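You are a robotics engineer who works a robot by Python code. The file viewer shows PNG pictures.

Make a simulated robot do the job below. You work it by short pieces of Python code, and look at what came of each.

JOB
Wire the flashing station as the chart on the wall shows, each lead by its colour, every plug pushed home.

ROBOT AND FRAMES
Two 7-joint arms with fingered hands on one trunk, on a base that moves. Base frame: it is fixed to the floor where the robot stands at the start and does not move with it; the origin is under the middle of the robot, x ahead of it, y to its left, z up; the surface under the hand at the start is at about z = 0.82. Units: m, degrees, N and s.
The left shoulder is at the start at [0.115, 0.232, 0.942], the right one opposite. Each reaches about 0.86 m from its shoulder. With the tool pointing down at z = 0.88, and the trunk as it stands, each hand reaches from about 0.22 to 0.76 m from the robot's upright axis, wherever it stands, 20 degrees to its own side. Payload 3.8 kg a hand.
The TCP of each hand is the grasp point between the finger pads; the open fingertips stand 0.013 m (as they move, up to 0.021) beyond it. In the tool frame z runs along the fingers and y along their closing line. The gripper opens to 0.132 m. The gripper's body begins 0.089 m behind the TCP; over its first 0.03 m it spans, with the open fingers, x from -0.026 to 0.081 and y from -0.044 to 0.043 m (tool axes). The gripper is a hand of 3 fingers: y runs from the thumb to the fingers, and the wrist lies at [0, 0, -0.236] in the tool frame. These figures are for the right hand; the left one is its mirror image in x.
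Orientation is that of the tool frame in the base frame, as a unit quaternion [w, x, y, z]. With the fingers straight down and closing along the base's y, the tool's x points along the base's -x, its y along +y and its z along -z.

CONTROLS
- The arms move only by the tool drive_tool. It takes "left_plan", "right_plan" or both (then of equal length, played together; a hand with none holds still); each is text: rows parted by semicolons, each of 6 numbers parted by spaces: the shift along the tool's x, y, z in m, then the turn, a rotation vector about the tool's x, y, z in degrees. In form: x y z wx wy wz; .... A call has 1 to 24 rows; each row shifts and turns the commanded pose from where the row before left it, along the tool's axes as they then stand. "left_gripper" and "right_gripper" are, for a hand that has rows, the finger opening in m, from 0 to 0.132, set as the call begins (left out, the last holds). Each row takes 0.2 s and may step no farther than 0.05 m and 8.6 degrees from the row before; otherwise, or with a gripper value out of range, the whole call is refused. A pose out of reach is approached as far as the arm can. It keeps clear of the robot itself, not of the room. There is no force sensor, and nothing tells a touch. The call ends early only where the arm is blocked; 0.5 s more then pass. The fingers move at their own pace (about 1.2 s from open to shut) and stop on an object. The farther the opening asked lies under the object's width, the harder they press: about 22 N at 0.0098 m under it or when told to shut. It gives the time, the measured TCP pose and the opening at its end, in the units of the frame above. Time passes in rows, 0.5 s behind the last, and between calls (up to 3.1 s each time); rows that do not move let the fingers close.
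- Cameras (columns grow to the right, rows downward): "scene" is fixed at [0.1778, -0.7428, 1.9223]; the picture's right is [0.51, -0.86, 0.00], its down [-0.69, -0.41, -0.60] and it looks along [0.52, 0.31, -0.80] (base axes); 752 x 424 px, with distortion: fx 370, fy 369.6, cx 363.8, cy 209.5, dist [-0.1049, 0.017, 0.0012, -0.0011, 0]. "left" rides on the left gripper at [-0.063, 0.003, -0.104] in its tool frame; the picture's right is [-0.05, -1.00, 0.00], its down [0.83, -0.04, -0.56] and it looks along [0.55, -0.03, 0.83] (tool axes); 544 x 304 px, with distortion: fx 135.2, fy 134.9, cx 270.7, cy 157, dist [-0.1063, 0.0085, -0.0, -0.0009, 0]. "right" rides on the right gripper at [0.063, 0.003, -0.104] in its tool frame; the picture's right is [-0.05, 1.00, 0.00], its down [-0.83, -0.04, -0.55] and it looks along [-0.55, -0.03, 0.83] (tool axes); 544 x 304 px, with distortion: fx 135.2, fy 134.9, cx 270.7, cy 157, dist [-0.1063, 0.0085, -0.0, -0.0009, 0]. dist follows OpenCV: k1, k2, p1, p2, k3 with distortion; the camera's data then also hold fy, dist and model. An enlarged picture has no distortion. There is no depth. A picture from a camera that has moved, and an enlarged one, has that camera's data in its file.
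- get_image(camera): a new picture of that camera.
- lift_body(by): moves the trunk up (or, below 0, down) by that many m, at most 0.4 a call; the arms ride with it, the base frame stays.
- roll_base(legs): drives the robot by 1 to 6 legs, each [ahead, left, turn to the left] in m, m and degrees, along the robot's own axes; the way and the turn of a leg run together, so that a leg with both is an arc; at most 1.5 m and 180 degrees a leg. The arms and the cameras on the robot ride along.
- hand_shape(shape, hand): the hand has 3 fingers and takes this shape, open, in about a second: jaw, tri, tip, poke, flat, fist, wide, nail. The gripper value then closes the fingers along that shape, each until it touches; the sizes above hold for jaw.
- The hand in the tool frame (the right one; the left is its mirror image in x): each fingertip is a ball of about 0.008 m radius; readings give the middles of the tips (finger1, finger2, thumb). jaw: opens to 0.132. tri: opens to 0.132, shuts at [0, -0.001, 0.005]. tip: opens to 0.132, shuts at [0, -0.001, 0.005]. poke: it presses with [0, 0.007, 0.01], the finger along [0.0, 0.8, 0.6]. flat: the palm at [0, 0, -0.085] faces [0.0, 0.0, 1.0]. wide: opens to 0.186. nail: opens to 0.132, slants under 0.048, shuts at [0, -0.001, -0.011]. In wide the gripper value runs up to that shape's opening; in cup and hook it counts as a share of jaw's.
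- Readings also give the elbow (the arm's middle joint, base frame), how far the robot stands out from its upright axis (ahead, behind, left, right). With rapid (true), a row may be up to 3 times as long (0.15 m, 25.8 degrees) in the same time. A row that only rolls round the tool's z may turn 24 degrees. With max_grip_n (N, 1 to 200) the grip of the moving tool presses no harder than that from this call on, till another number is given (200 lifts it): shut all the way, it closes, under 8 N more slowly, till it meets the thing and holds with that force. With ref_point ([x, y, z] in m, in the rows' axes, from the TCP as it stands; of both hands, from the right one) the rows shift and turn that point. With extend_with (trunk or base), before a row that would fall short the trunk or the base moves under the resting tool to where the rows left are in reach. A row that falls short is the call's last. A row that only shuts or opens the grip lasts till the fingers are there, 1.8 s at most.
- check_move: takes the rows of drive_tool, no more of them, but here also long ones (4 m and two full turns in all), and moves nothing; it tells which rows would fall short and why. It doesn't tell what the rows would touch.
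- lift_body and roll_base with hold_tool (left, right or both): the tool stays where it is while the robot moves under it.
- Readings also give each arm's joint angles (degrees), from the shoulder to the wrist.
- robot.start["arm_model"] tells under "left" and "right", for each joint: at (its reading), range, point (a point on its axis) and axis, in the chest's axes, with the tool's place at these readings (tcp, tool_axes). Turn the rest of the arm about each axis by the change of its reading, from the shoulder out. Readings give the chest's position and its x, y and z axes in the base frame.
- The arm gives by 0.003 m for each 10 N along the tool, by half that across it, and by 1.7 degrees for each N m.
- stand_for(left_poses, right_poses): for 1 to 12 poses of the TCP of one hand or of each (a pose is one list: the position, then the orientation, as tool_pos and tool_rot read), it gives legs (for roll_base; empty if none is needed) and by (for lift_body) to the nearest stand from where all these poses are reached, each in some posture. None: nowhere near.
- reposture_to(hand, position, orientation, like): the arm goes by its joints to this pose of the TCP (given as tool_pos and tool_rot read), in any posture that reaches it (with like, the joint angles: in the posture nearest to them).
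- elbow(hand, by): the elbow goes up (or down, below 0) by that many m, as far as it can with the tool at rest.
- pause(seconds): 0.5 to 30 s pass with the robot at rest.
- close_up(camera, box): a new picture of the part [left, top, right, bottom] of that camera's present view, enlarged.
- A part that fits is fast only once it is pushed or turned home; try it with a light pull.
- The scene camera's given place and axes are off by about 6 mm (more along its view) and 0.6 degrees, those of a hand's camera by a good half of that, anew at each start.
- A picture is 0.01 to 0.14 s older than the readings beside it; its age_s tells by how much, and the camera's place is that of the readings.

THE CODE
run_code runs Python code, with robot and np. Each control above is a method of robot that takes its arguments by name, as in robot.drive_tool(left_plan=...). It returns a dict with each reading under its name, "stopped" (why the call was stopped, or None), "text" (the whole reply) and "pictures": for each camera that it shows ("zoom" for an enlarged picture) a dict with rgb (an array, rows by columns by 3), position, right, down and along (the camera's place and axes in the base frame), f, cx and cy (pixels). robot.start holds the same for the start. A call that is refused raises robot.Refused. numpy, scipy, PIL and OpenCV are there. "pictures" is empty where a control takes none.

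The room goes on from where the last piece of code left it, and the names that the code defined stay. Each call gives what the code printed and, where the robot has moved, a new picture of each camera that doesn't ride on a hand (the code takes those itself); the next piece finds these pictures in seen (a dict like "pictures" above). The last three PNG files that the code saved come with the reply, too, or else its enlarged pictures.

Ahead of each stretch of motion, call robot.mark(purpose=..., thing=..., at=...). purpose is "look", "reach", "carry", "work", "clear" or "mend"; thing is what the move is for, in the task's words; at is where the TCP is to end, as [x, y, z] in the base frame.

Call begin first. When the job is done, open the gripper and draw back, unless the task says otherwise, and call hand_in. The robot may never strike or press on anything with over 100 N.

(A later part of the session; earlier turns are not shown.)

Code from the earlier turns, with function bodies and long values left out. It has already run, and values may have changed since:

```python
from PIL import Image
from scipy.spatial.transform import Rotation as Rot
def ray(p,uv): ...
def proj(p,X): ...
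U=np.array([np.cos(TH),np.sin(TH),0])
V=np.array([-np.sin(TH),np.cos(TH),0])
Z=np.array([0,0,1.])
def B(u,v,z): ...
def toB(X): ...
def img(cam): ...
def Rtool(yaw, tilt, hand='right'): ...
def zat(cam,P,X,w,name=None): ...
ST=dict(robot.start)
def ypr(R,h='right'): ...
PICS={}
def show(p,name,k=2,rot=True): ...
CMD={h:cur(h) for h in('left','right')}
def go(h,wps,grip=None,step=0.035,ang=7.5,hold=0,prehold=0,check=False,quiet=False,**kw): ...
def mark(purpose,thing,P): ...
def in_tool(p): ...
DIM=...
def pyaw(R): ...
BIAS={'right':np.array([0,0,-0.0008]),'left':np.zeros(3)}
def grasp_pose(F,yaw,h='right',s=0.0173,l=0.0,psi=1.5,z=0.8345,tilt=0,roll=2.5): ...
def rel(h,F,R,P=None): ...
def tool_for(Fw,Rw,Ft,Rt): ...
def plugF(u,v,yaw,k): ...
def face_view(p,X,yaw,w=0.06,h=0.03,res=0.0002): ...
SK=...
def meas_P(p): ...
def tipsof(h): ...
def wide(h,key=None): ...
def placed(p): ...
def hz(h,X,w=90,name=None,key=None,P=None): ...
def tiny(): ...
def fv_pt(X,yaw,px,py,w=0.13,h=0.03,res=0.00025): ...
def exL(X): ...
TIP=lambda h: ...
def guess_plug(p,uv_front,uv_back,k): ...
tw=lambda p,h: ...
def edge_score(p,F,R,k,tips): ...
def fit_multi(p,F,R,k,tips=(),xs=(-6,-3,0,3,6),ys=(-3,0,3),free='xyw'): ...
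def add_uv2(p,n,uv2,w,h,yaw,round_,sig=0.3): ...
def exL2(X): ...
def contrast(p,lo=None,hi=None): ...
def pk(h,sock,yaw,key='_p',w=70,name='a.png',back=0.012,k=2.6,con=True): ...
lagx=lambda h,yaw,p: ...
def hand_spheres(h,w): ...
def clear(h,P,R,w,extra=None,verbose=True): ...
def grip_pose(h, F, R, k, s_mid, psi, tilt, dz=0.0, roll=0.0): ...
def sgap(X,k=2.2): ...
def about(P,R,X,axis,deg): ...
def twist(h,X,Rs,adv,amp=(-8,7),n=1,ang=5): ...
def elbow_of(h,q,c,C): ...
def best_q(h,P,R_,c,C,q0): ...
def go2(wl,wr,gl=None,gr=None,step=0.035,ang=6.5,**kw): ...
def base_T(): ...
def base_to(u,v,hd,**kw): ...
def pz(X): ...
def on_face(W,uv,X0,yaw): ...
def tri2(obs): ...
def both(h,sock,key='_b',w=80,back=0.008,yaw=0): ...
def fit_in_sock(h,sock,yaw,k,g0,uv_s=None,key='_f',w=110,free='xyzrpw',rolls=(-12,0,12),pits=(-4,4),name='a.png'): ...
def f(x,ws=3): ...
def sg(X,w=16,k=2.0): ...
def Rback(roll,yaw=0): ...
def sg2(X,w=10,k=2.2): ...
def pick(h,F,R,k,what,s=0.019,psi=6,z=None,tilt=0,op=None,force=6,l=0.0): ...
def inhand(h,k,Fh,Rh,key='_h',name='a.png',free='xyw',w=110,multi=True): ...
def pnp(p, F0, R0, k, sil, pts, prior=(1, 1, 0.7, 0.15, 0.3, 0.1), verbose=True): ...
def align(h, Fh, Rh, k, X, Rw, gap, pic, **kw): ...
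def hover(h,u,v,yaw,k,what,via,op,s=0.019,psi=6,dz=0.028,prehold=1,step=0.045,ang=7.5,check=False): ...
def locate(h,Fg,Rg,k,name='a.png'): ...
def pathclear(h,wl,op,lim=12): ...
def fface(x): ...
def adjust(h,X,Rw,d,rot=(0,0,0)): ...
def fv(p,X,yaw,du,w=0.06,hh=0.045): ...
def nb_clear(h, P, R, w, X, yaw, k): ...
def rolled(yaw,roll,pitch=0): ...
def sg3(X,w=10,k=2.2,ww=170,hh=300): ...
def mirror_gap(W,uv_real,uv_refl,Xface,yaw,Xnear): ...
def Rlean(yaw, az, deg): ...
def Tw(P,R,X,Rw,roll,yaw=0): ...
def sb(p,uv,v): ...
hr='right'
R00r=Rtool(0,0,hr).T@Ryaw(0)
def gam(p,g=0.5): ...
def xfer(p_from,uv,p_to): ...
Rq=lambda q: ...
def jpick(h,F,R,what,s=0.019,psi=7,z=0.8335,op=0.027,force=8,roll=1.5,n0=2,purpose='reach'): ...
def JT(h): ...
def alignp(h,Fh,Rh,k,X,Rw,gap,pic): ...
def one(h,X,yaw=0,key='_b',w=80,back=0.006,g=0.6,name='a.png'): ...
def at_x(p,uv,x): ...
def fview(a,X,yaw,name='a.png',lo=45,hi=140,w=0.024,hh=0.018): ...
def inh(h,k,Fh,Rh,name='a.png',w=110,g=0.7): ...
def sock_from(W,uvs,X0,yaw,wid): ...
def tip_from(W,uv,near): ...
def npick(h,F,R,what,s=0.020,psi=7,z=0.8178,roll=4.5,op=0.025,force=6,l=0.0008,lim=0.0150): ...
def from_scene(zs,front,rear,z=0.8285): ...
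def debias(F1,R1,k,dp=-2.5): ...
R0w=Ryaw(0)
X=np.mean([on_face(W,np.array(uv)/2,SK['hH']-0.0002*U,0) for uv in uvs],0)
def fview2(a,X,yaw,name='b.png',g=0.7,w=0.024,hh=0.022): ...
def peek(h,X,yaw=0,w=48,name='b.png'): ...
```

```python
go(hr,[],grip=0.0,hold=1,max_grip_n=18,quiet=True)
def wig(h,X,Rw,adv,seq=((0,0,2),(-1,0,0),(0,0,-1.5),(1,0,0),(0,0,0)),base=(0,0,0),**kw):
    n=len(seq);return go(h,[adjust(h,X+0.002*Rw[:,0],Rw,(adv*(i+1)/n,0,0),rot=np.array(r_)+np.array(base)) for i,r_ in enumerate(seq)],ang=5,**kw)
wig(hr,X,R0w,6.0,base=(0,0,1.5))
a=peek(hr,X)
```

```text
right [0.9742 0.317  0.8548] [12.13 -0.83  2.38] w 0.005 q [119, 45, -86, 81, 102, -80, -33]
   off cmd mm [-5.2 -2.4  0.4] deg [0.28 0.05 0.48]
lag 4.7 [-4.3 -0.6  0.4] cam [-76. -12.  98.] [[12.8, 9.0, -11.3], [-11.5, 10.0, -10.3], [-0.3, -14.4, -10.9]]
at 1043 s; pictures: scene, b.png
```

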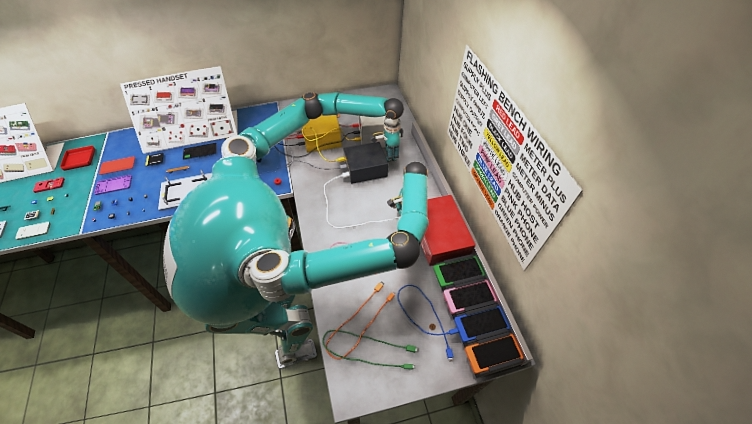

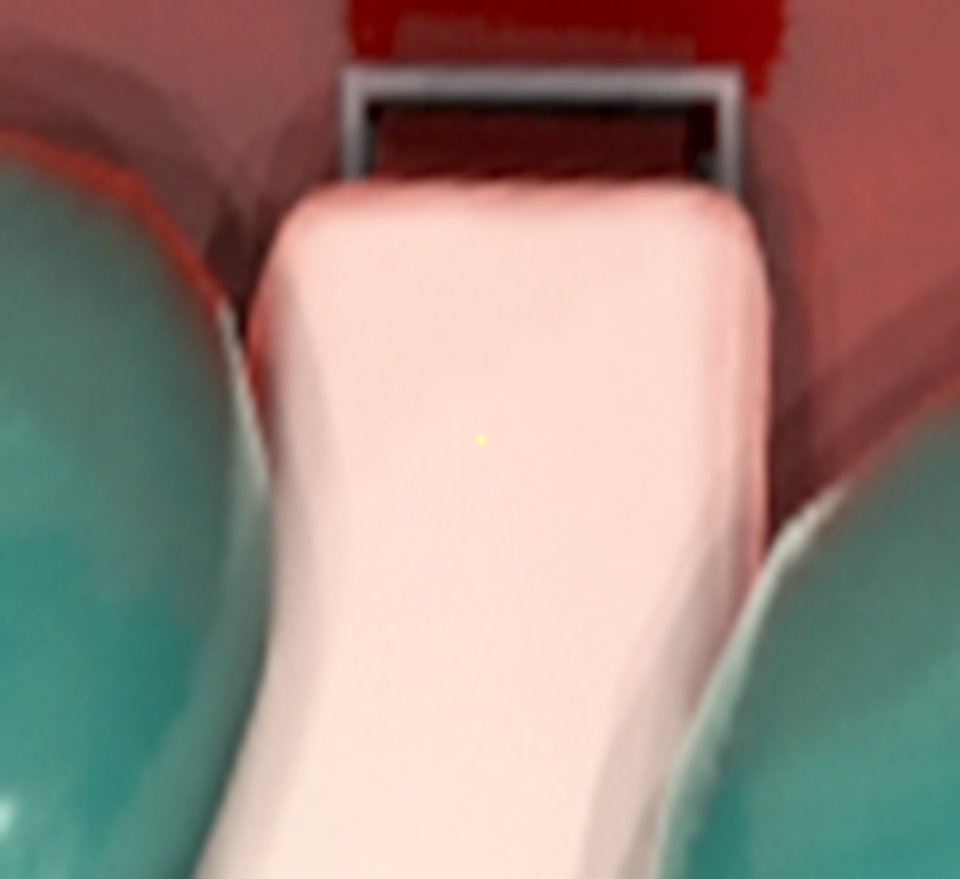

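```python
wig(hr,X,R0w,3.8)
def look2(h,X,yaw=0,name='a.png',g=0.7):
    a=hz(h,X-0.008*U+0.006*Z,120,None,'_z');im=face_view(placed(a),X+0.006*Z,yaw,0.07,0.05,0.00008);Image.fromarray((255*(im/255.)**g).astype(np.uint8)).save(name)
    print('lag',round(lagx(h,yaw,a)*1e3,1),(toB(meas_P(a)-a['cmd'][0])*1e3).round(1),np.round(np.array(ST[h+'_fingertips'])*1e3,1).tolist());return a
a=look2(hr,X)
```

```text
right [0.978  0.3188 0.853 ] [11.52 -0.6   1.97] w 0.0047 q [119, 45, -86, 80, 101, -81, -33]
   off cmd mm [-5.2 -0.5 -1.4] deg [-0.08 -0.26 -0.14]
lag 5.3 [-5.5 -0.5 -0.1] [[12.8, 9.0, -11.3], [-11.5, 10.0, -10.3], [-0.3, -14.4, -10.9]]
at 1047 s; pictures: scene, a.png
```

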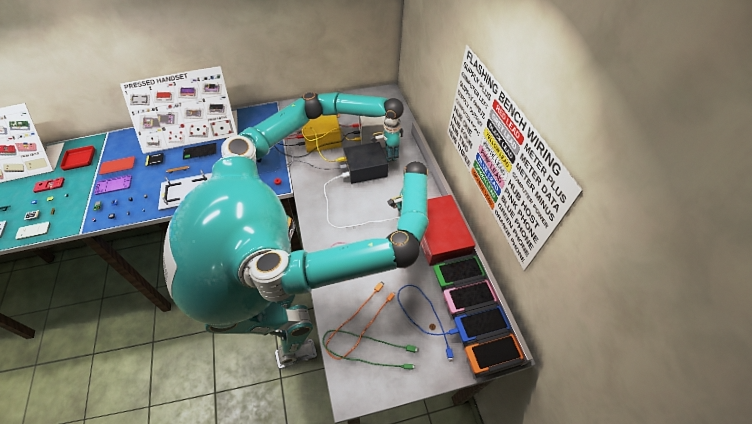

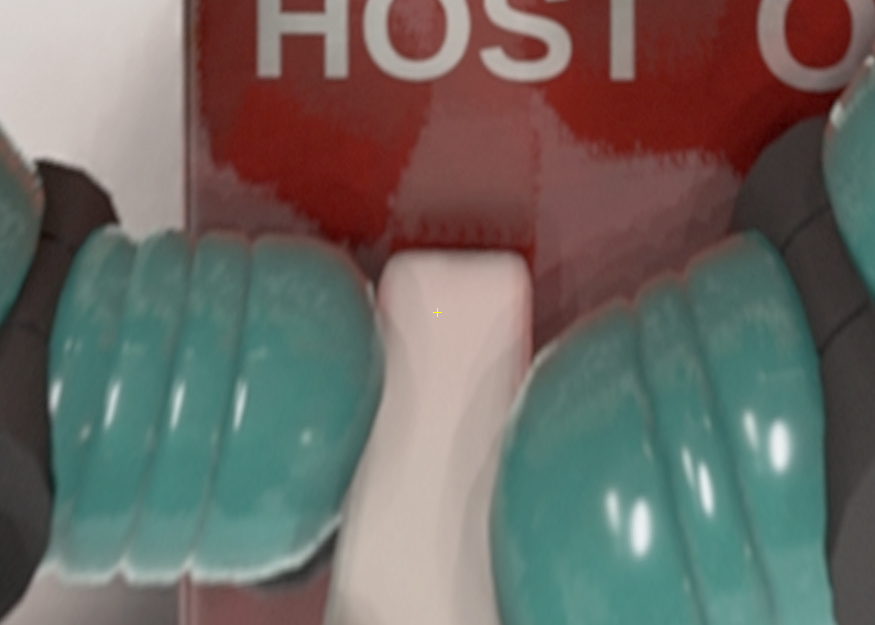

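```python
go(hr,[adjust(hr,X,R0w,(-8.3,0,0))],step=0.004)
a=look2(hr,X)
```

```text
right [0.9772 0.3187 0.8534] [11.52 -0.38  2.04] w 0.0045 q [119, 45, -86, 81, 101, -81, -32]
   off cmd mm [ 2.3 -0.7 -1. ] deg [ 0.03 -0.47 -0.14]
lag -1.7 [ 1.1 -1.4 -1.1] [[12.8, 9.0, -11.3], [-11.5, 10.0, -10.3], [0.2, -13.9, -11.5]]
at 1052 s; pictures: scene, a.png
```

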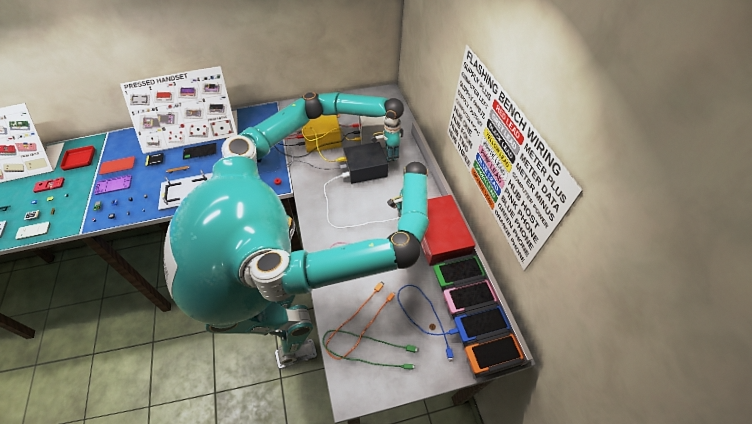

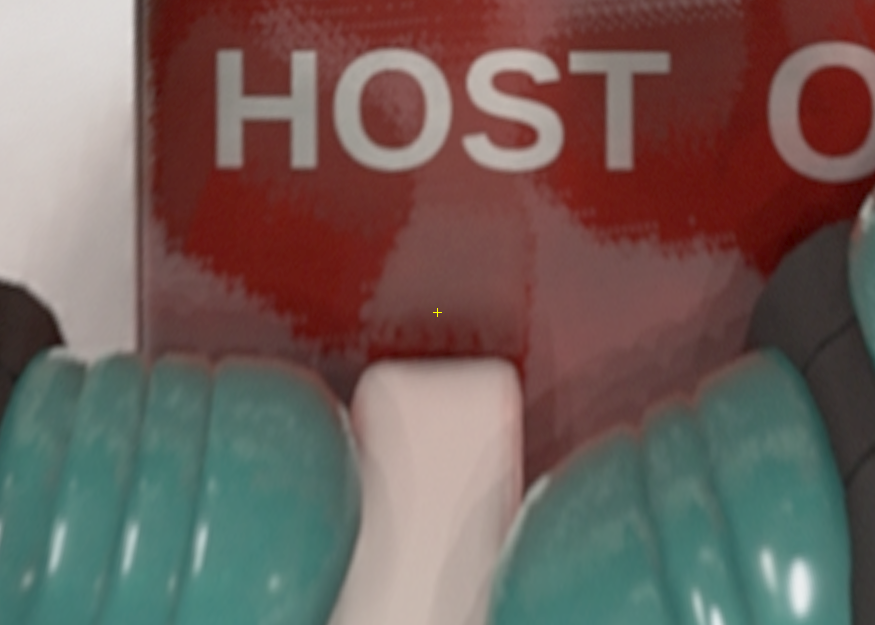

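```python
def release(h,X,Rw,op,what,rel_=2.0,up_=0.04,back=0.012):
    P0,R0=adjust(h,X,Rw,(rel_,0,0))
    mark('clear',what,P0+up_*Z-back*U)
    go(h,[(P0,R0)],grip=op,quiet=True,hold=1)
    return [(P0+0.015*Z-0.002*U,R0),(P0+up_*Z-back*U,R0)]
wl_=release(hr,X,R0w,0.021,'white lead, small plug')
go(hr,wl_,step=0.025,quiet=True)
F,R=hover(hr,0.841,0.054,36,'C','orange lead, small plug',[(B(0.90,0.19,0.89),Rtool(28,0,hr))],0.021,s=0.0195,psi=6.5,prehold=0)
Pg,Rg=grasp_pose(F,pyaw(R),hr,s=0.0195,psi=6.5,z=0.8172,roll=2.5)
print('nb',nb_clear(hr,Pg+BIAS[hr],Rg,0.021,plugF(0.817,0.096,38,'A'),38,'A'))
zz=zat('scene',img('scene'),SK['hH'],30,'b.png')
```

```text
right [0.8382 0.047  0.8462] [42.52  0.23 -0.11] w 0.0217 q [106, 99, -85, 131, 95, -75, -68]
   off cmd mm [ 2.4 -3.3 -0.3] deg [ 0.08 -0.24  0.02]
score 5.0 fit {'x': np.float64(0.0), 'y': np.float64(-0.01), 'w': np.float64(-0.08)} n 80 rms 0.28
[0.8467 0.0612 0.8245] 36.5
nb -2.4
at 1061 s; pictures: scene, a.png, b.png
```

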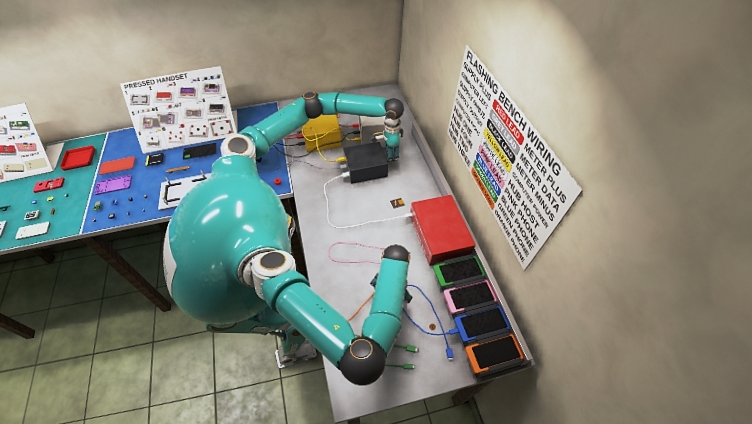

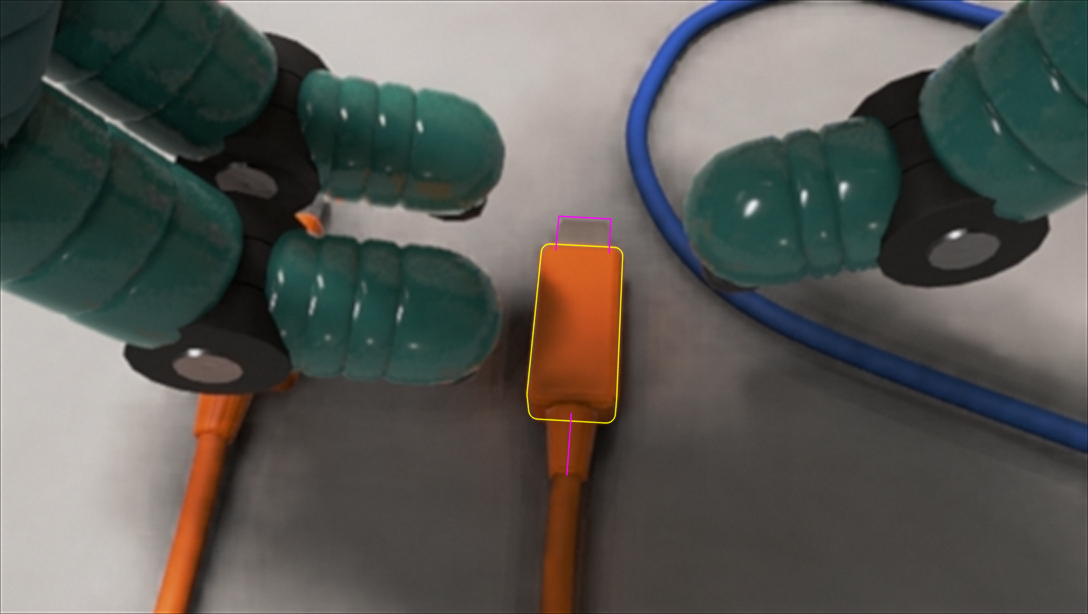

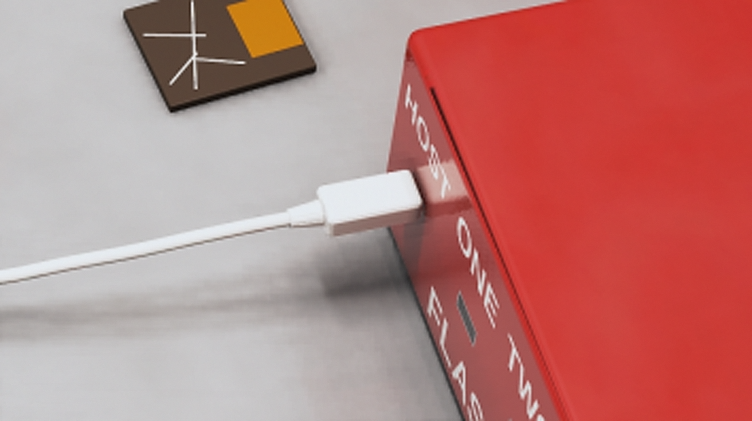

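```python
w0=npick(hr,F,R,'orange lead, small plug',s=0.019,psi=6.5,z=0.8172,roll=3.8,op=0.020)
Fh,Rh=rel(hr,F,R)
if w0<0.0125:
    P0,R0=CMD[hr]
    mark('carry','orange lead, small plug to the ORANGE PHONE',SK['or']-0.035*U-0.009*Z)
    go(hr,[(P0+0.016*Z,R0)],step=0.008,prehold=1)
    Fh,Rh=inhand(hr,'C',np.array([Fh[0],-0.003,-0.008]),Rh)
```

```text
{}
right [0.8336 0.0473 0.8193] [43.35  0.73  3.8 ] w 0.0214 q [102, 98, -86, 130, 95, -69, -71]
   off cmd mm [ 2.6 -3.1  2.1] deg [ 0.22 -0.2   0.31]
0.0077 [[12.4, 9.8, -10.5], [-12.6, 11.1, -10.8], [-0.1, -14.3, -12.6]]
right [0.8346 0.0483 0.833 ] [43.34  0.74  3.68] w 0.007 q [103, 99, -85, 130, 97, -71, -71]
   off cmd mm [ 3.6 -2.1 -0.2] deg [ 0.14 -0.28  0.31]
score 4.75 fit {'x': np.float64(-0.0), 'y': np.float64(-0.11), 'w': np.float64(-0.23)} n 47 rms 0.49
in hand [-17.9  -3.   -8. ] rpw [-3.8  0.2 -8.1] [[12.4, 9.8, -10.5], [-12.6, 11.1, -10.8], [-0.1, -14.3, -12.6]]
at 1067 s; pictures: scene, a.png
```

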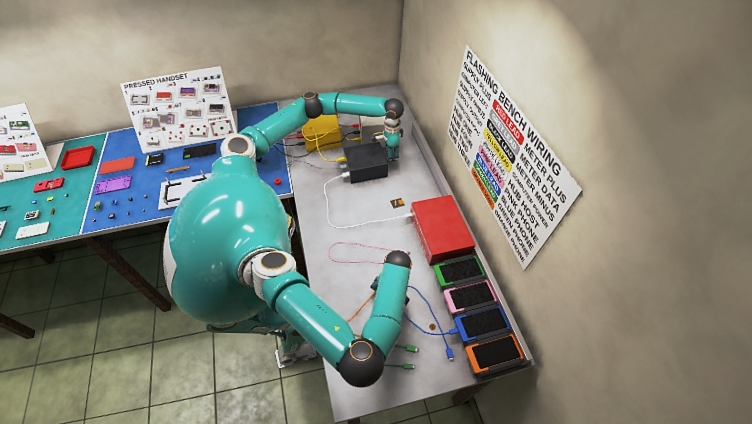

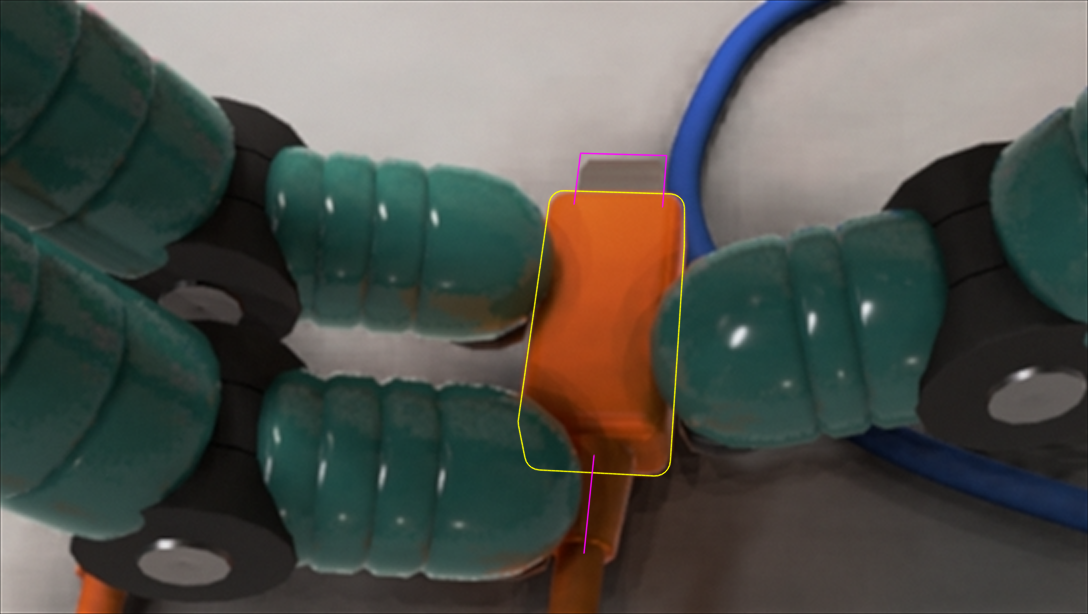

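```python
T=in_tool(PICS['_h'])
sil=np.array([(575,192),(660,193),(549,210),(523,385),(685,215),(670,450),(645,474)])/2
pts=[((6.3,3.9,0.9),(585/2,158/2)),((6.3,-3.9,0.9),(663/2,159/2)),((-35.2,0,0),(582/2,555/2))]
F1,R1=pnp(T,Fh,Rh,'C',sil,pts,prior=(1,1,1.5,0.08,0.15,0.05))
e_=Rot.from_matrix(R00r.T@R1).as_euler('xyz',degrees=True);print((F1*1e3).round(1),e_.round(1))
Fh,Rh=debias(F1,R1,'C',-1.5)
X=SK['or']
Pt,Rt=tool_for(X-(0.0065+0.010)*U,R0w,Fh,Rh);print(toB(Pt),ypr(Rt,hr))
wr=[(B(0.855,0.01,0.872),Rtool(36,0,hr)),(B(0.90,-0.13,0.885),Rtool(18,0,hr)),(Pt-BIAS[hr]-0.02*U+0.012*Z,Rt),(Pt-BIAS[hr]+0.002*Z-0.001*U+0.002*V,Rt)]
pathclear(hr,wr,0.01,lim=6)
go(hr,wr,step=0.03)
a=hz(hr,TIP(hr)+0.004*U,110,None,'_h');W=placed(a);T=in_tool(a)
show(gam(a,0.7),'a.png',rot=False)
print(np.round(np.array(ST[hr+'_fingertips'])*1e3,1).tolist(),toB(meas_P(a)-a['cmd'][0]))
for pt in[(6.3,3.9,0.9),(6.3,-3.9,0.9),(-35.2,0,0)]:print(proj(T,F1+R1@np.array(pt)*1e-3)*2)
zz=zat('scene',img('scene'),X,60,'b.png')
```

```text
pnp [ 0.3 -0.1 -0.4 -1.6 -0.5 -0.4] rms 0.42
[-18.2  -3.2  -7.6] [-5.4 -0.7 -8.5]
[ 0.9613041  -0.20241629  0.85248482] [ 8.38446328 -1.35611137  5.63448725]
right [ 0.9632 -0.2003  0.8542] [ 8.43 -1.18  5.65] w 0.0069 q [102, 101, -92, 74, 114, -78, -97]
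   off cmd mm [ 2.9  0.1 -1.1] deg [ 0.05 -0.17  0.03]
[[12.4, 9.8, -10.5], [-12.6, 11.1, -10.8], [0.5, -12.1, -11.8]] [ 0.00181167  0.00021927 -0.00088298]
[547.08760483 183.25084143]
[627.31099095 184.35270416]
[545.00478836 579.50652963]
at 1075 s; pictures: scene, a.png, b.png
```

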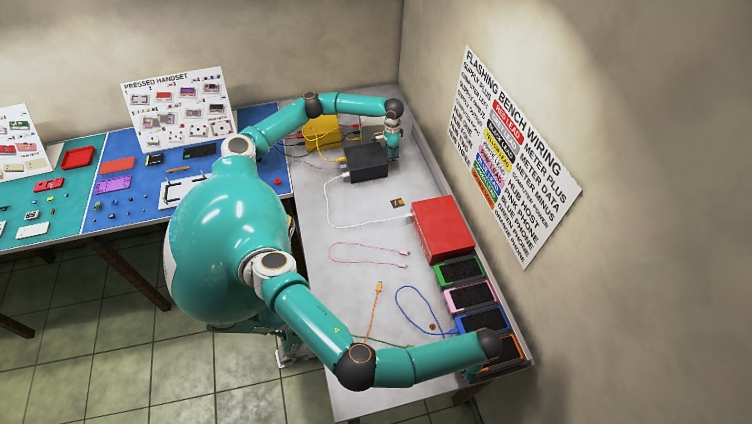

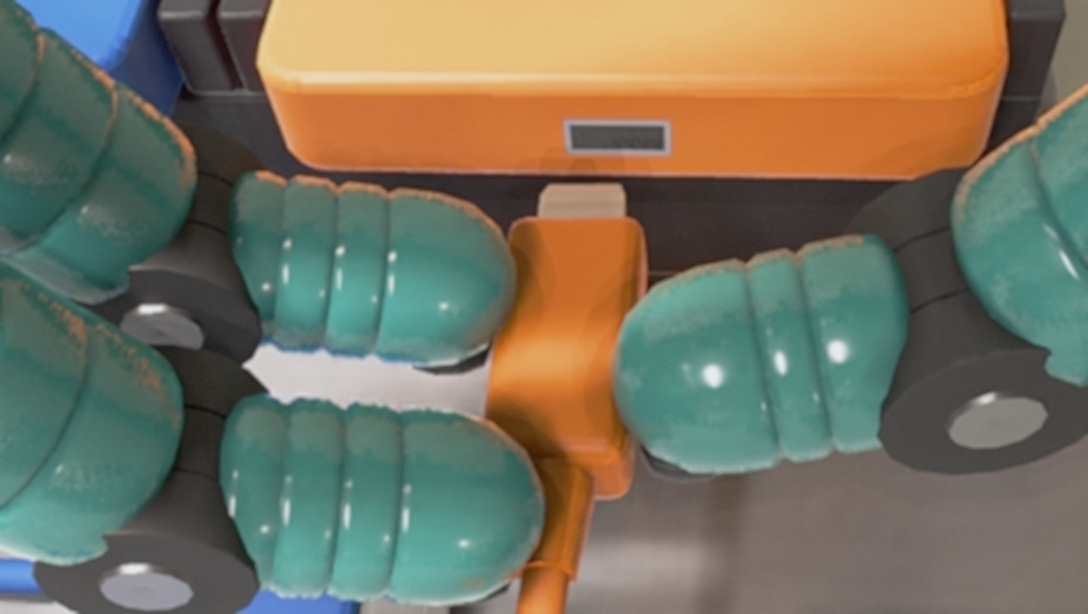

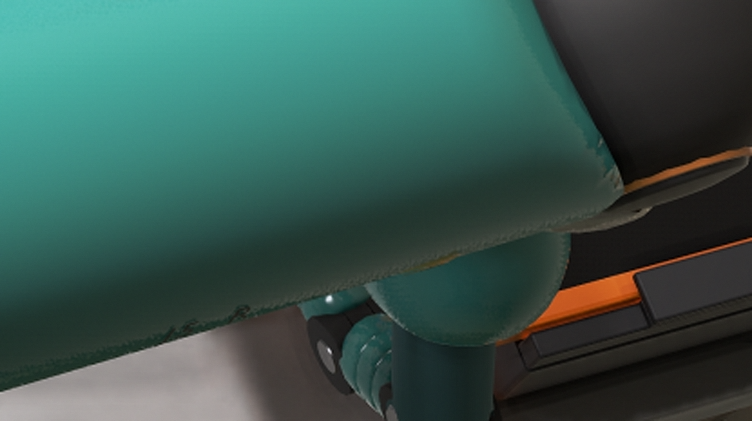

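```python
uvs=[(564.5,119),(670.5,120.5),(669.5,156.5),(567,154.5)]
Xs=sock_from(W,uvs,X,0,10.8);print(toB(Xs).round(4),toB(np.mean([on_face(W,np.array(uv)/2,X-0.002*U,0) for uv in uvs],0)).round(4))
def tip_z(T,pic,uv,z):
    o,d=ray(T,np.array(uv)/2);t=o+d*(z-o[2])/d[2];print('tip in tool',(t*1e3).round(1));return pic['cmd'][0]+pic['cmd'][1]@t
tip=tip_z(T,a,(583.5,184),-0.0068-0.0009);print(toB(tip).round(4))
X=Xs;SK['or']=X
d_=R0w.T@(X+0.0009*Z-0.002*U-tip)*1e3;print(d_.round(1))
mark('work','orange lead, small plug into the ORANGE PHONE',X-0.018*U-0.007*Z)
go(hr,[adjust(hr,tip,R0w,d_)],step=0.008)
a=peek(hr,X)
```

```text
[ 0.9954 -0.2036  0.8577] [ 0.9945 -0.2037  0.8587]
tip in tool [-25.2  -3.7  -7.7]
[ 0.986  -0.2011  0.8613]
[ 7.4 -2.5 -2.7]
right [ 0.9703 -0.2025  0.8525] [ 8.43 -1.25  5.51] w 0.0069 q [102, 99, -92, 72, 114, -78, -98]
   off cmd mm [ 2.5  0.4 -0.1] deg [-0.11 -0.12  0.03]
lag -2.6 [ 2.7  0.5 -1.2] cam [-86. -13.  97.] [[12.4, 9.8, -10.5], [-12.6, 11.1, -10.8], [0.5, -12.1, -11.8]]
at 1078 s; pictures: scene, b.png
```

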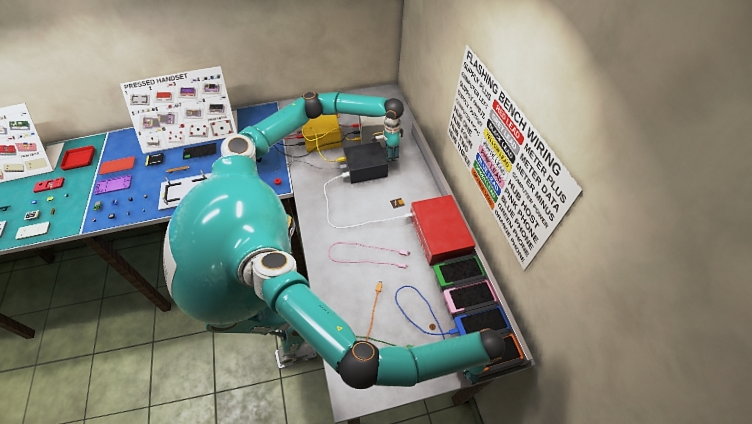

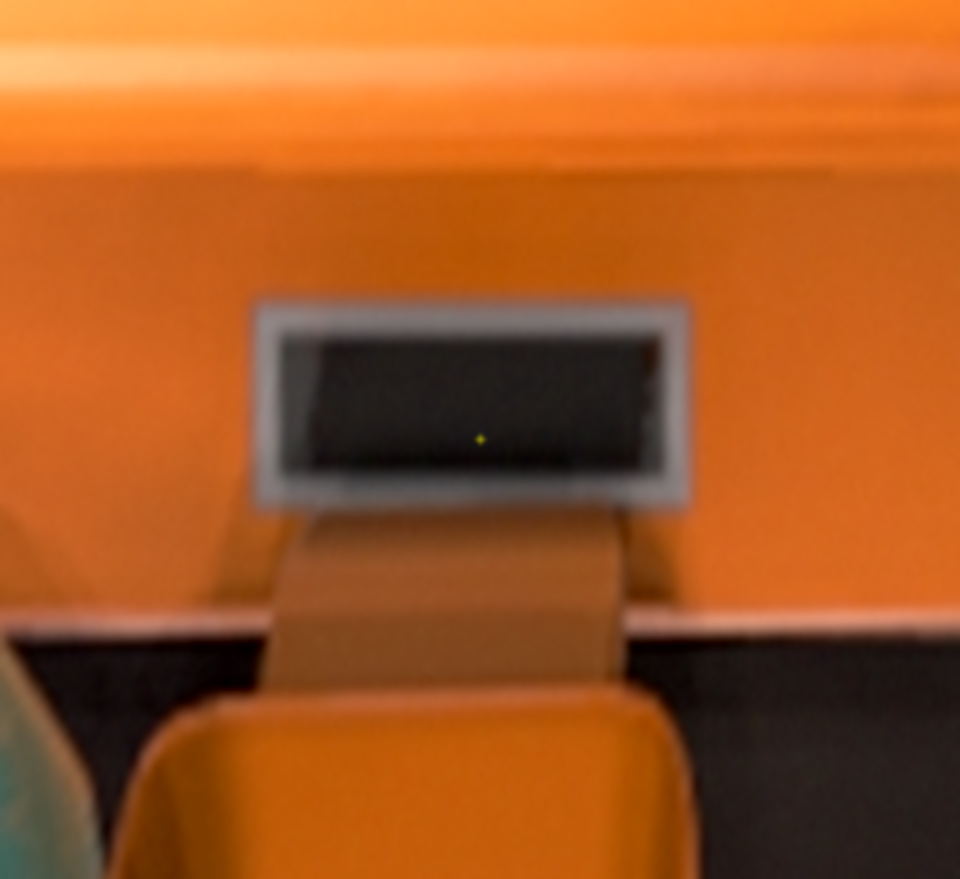

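```python
go(hr,[adjust(hr,X,R0w,(-0.3,-0.1,2.7),rot=(1.0,0,0))],step=0.008)
a=peek(hr,X)
```

```text
right [ 0.9699 -0.2036  0.8529] [ 8.52 -1.25  6.6 ] w 0.0069 q [102, 99, -92, 71, 116, -79, -99]
   off cmd mm [ 2.5 -0.7 -2.4] deg [-0.03  0.03  0.13]
lag -2.7 [ 2.9 -0.8 -1. ] cam [-86. -15. 100.] [[12.4, 9.8, -10.5], [-12.6, 11.1, -10.8], [0.5, -12.1, -11.8]]
at 1082 s; pictures: scene, b.png
```

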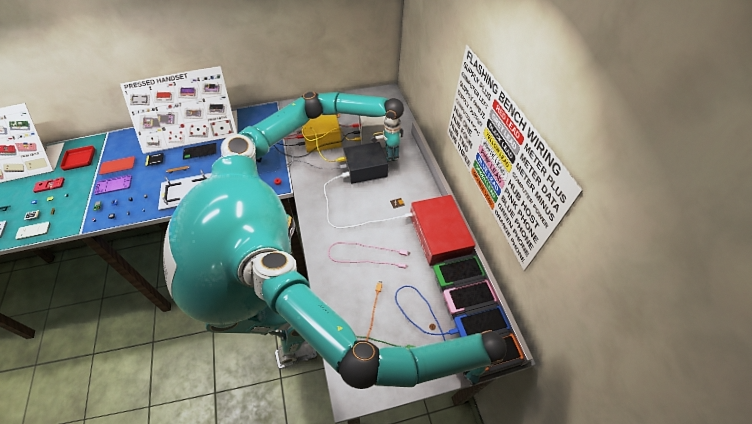

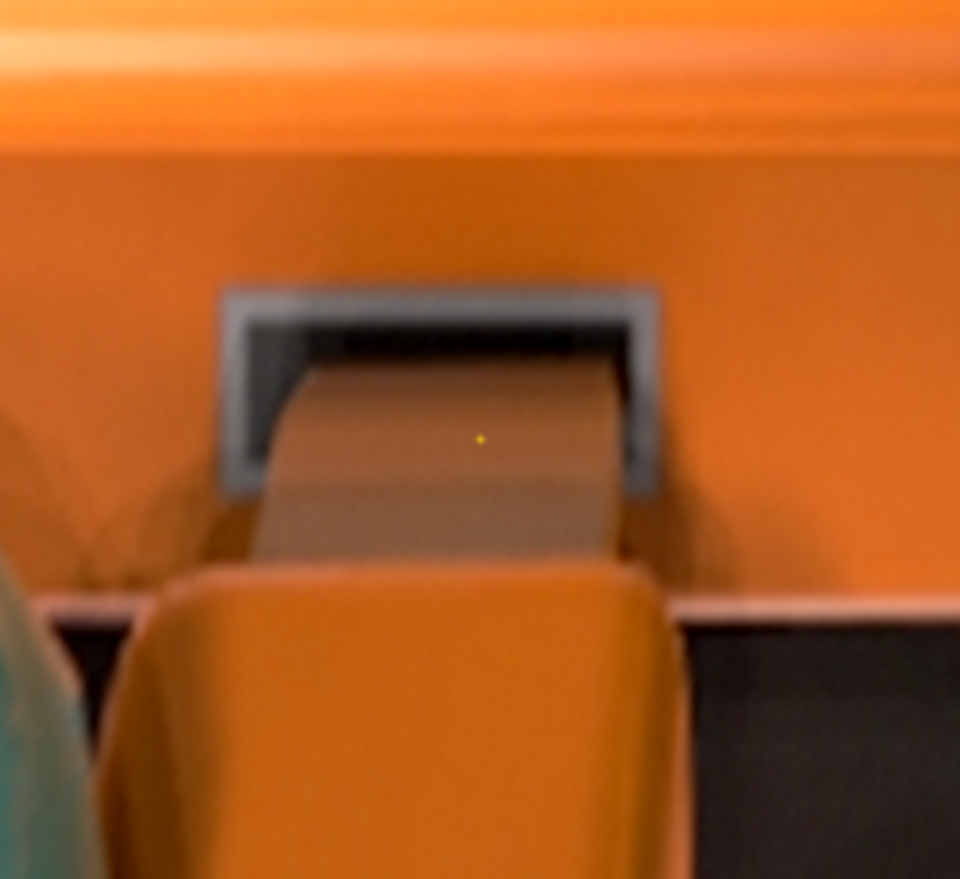

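```python
go(hr,[adjust(hr,X,R0w,(0.1,0.55,-0.25)),adjust(hr,X,R0w,(3.3,0.55,-0.25))],step=0.0016)
a=peek(hr,X)
```

```text
right [ 0.9726 -0.2039  0.8542] [ 8.41 -1.25  6.59] w 0.0069 q [102, 98, -92, 70, 116, -79, -99]
   off cmd mm [ 1.9 -1.5 -0.9] deg [-0.04  0.04  0.02]
lag -1.2 [ 0.6 -0.8 -1.7] cam [-82. -15. 100.] [[12.4, 9.8, -10.5], [-12.6, 11.1, -10.8], [0.5, -12.1, -11.8]]
at 1086 s; pictures: scene, b.png
```

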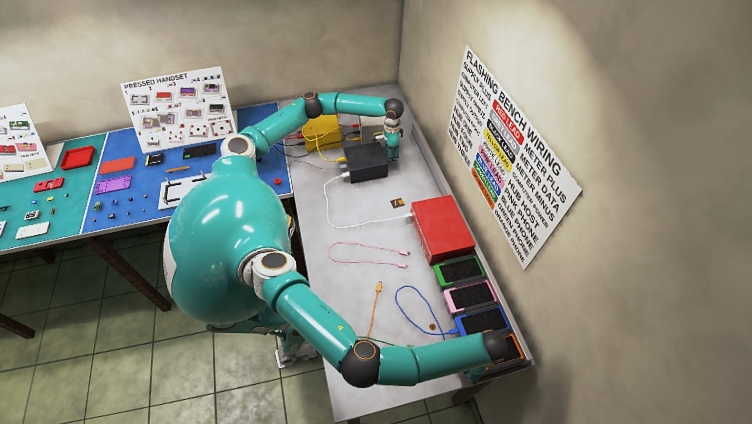

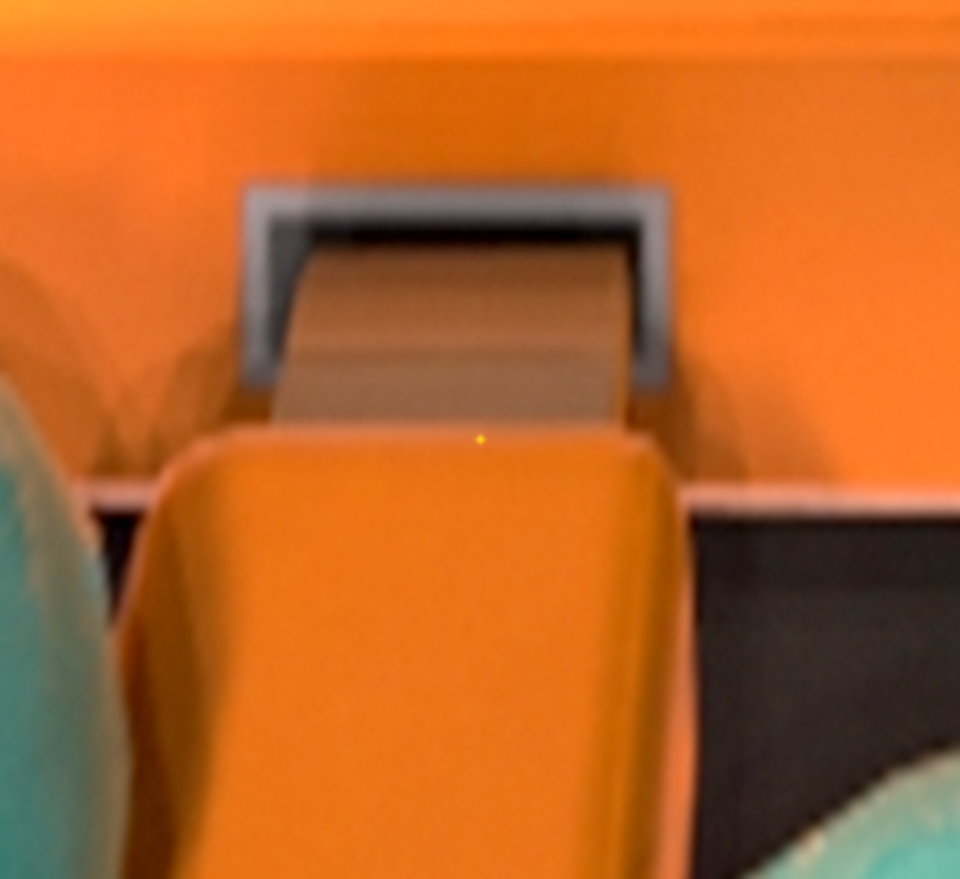

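```python
import inspect
mark('work','orange lead, small plug into the orange phone',CMD[hr][0]+0.009*U)
go(hr,[],grip=0.0,hold=1,max_grip_n=18)
wig(hr,X,R0w,6)
a=peek(hr,X,0)
```

```text
right [ 0.9727 -0.2041  0.8542] [ 8.41 -1.25  6.59] w 0.0061 q [102, 98, -92, 70, 116, -79, -99]
   off cmd mm [ 2.  -1.7 -0.9] deg [-0.04  0.04  0.02]
right [ 0.974  -0.204   0.8543] [ 8.74 -1.24  6.6 ] w 0.0052 q [101, 98, -91, 69, 116, -79, -100]
   off cmd mm [-2.7 -1.6 -0.8] deg [-0.02  0.02  0.34]
lag 2.4 [-2.  -0.2 -1.1] cam [-76. -15. 100.] [[12.4, 9.8, -10.5], [-12.6, 11.1, -10.8], [-0.1, -12.0, -10.5]]
at 1090 s; pictures: scene, b.png
```

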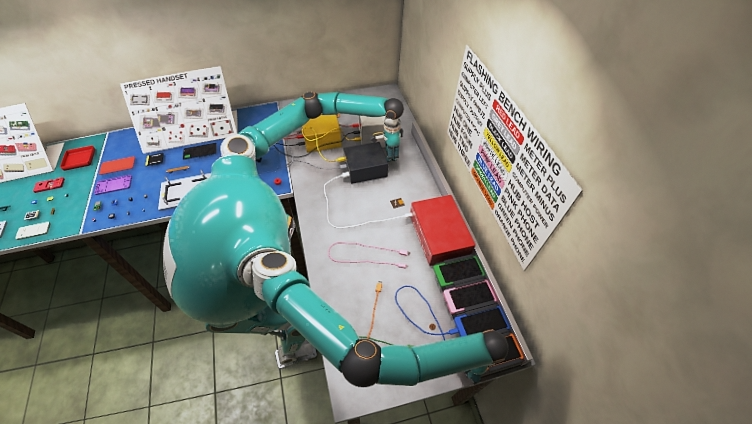

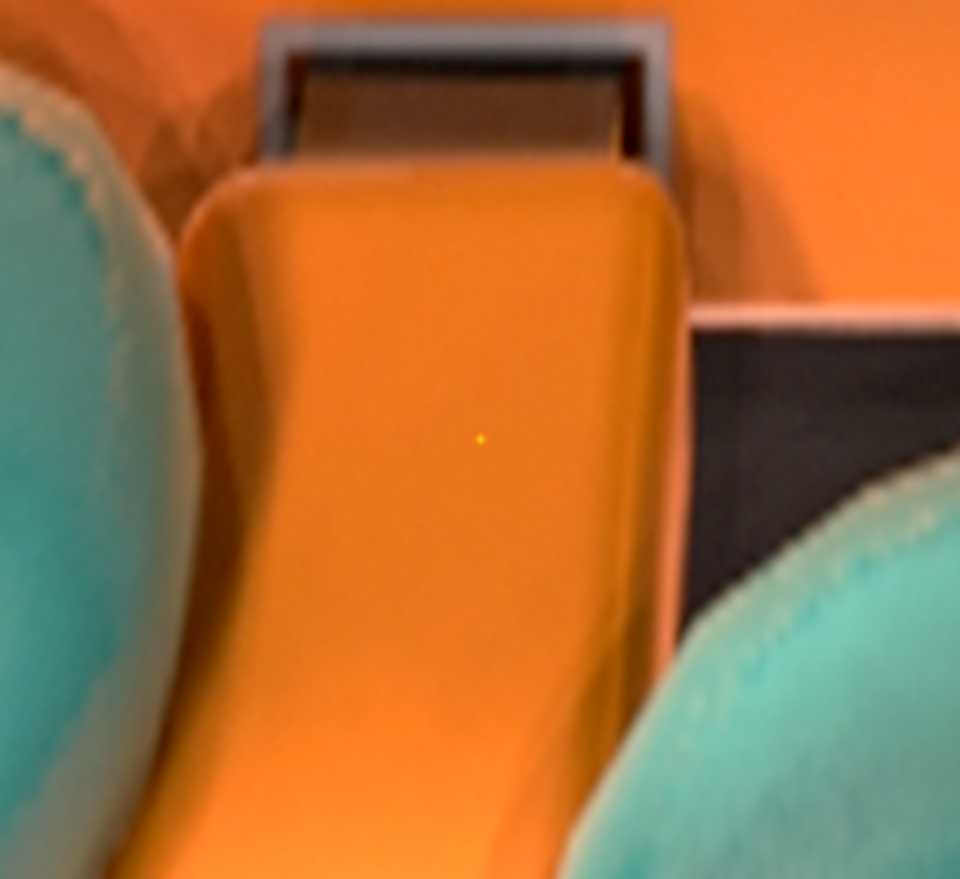

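```python
wig(hr,X,R0w,3.8)
a=peek(hr,X,0)
```

```text
right [ 0.9769 -0.2029  0.8532] [ 8.52 -1.32  6.81] w 0.0044 q [101, 97, -90, 67, 116, -80, -100]
   off cmd mm [-3.6 -0.5 -1.9] deg [0.17 0.14 0.13]
lag 3.2 [-2.8 -1.4 -2.6] cam [-72. -15. 100.] [[11.2, 9.7, -10.0], [-12.6, 11.1, -10.8], [-0.1, -12.0, -10.5]]
at 1095 s; pictures: scene, b.png
```

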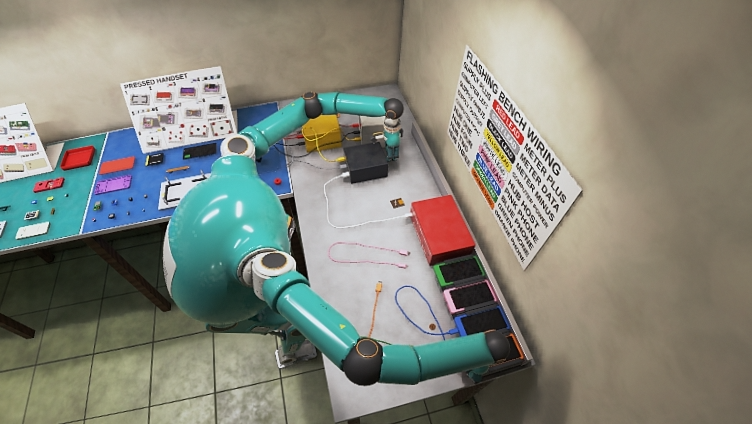

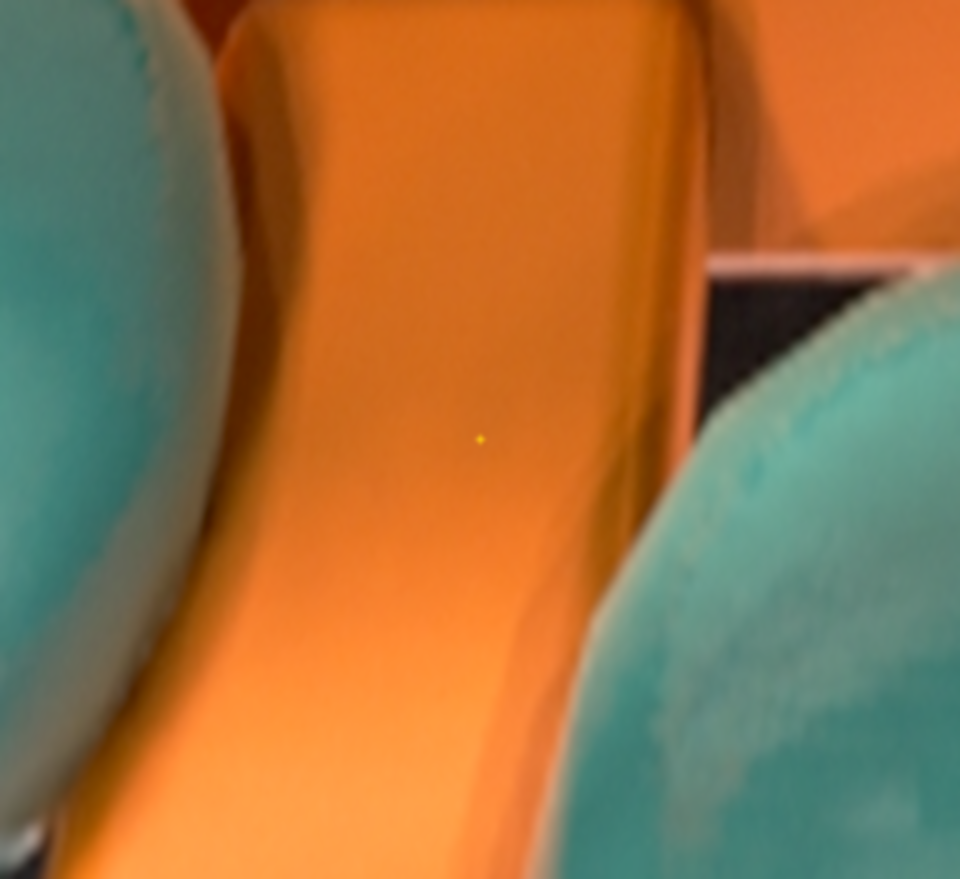

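```python
a=look2(hr,X,0)
```

```text
lag 3.2 [-2.7 -1.3 -2.6] [[11.2, 9.7, -10.0], [-12.6, 11.1, -10.8], [-0.1, -12.0, -10.5]]
at 1098 s; pictures: a.png
```

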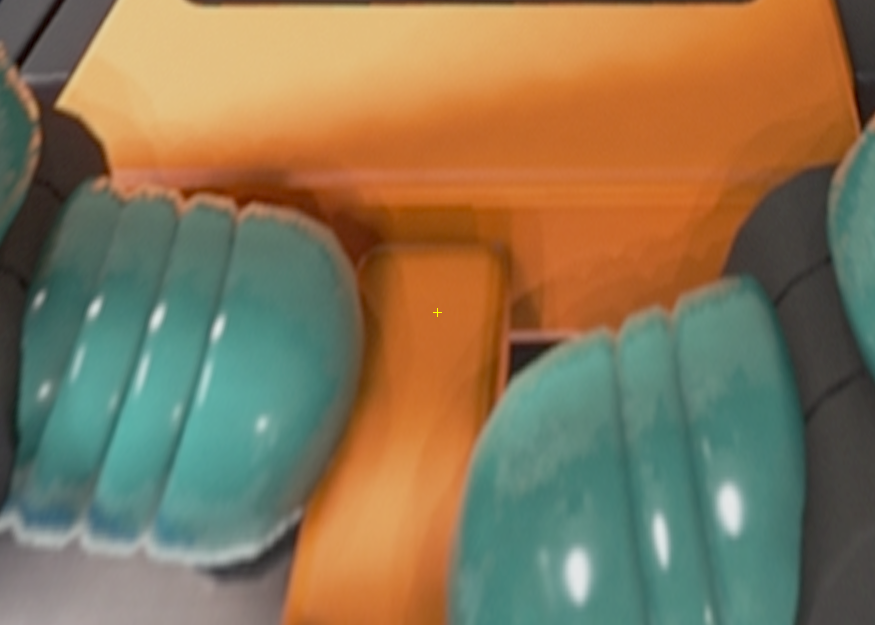

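```python
a=hz(hr,X+0.008*Z,48,None,'_z');im=face_view(placed(a),X+0.010*Z,0,0.024,0.018,0.000025);Image.fromarray((255*(im/255.)**0.7).astype(np.uint8)).save('a.png');print(DIM)
```

```text
{'C': {'L': np.float64(0.02609710945251108), 'W': np.float64(0.01249436900429102), 'H': 0.008, 'l': 0.0065, 'w': 0.0083, 'h': 0.0026}, 'A': {'L': 0.0259, 'W': 0.0163, 'H': 0.009, 'l': 0.009, 'w': 0.012, 'h': 0.0034}, 'N': {'L': 0.026, 'W': 0.0102, 'H': 0.0102, 'l': 0.0145, 'w': 0.0035, 'h': 0.0035}, 'D': {'L': 0.0259, 'W': 0.0115, 'H': 0.0115, 'l': 0.009, 'w': 0.0055, 'h': 0.0055}}
at 1100 s; pictures: a.png
```

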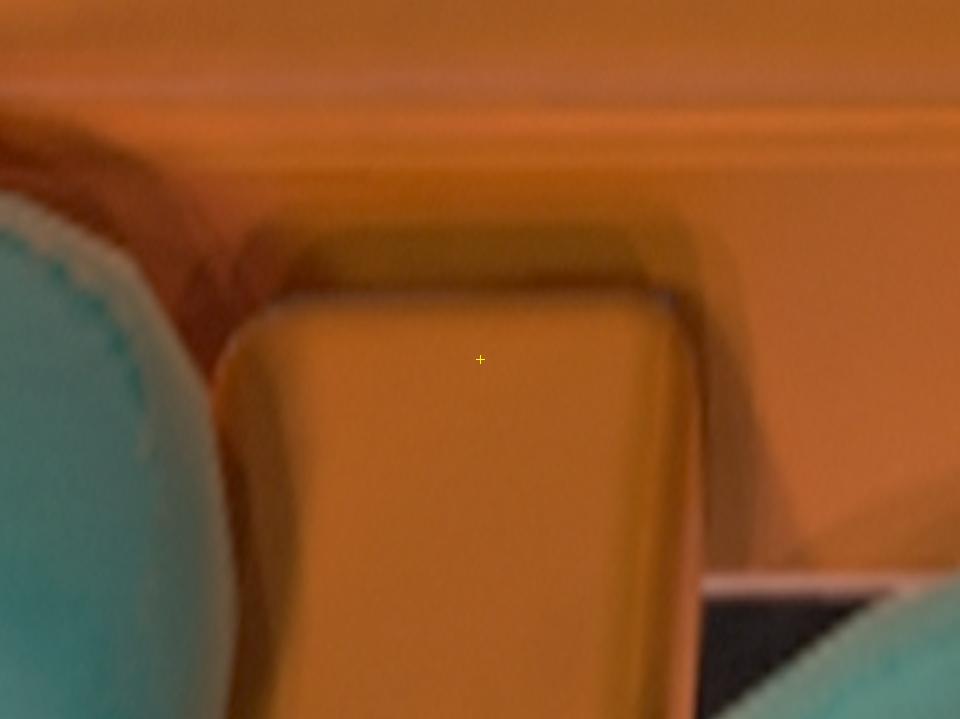

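```python
wig(hr,X,R0w,1.6,base=(0,0,0))
a=hz(hr,X+0.008*Z,48,None,'_z');im=face_view(placed(a),X+0.010*Z,0,0.024,0.018,0.000025);Image.fromarray((255*(im/255.)**0.7).astype(np.uint8)).save('a.png');print(round(lagx(hr,0,a)*1e3,1),np.round(np.array(ST[hr+'_fingertips'])*1e3,1).tolist())
```

```text
right [ 0.9772 -0.203   0.8533] [ 8.5  -1.62  6.6 ] w 0.0044 q [100, 97, -90, 67, 116, -80, -100]
   off cmd mm [-4.9 -0.6 -1.8] deg [-0.09  0.39  0.15]
4.6 [[11.2, 9.7, -10.0], [-12.6, 11.1, -10.8], [0.1, -13.4, -11.8]]
at 1105 s; pictures: scene, a.png
```

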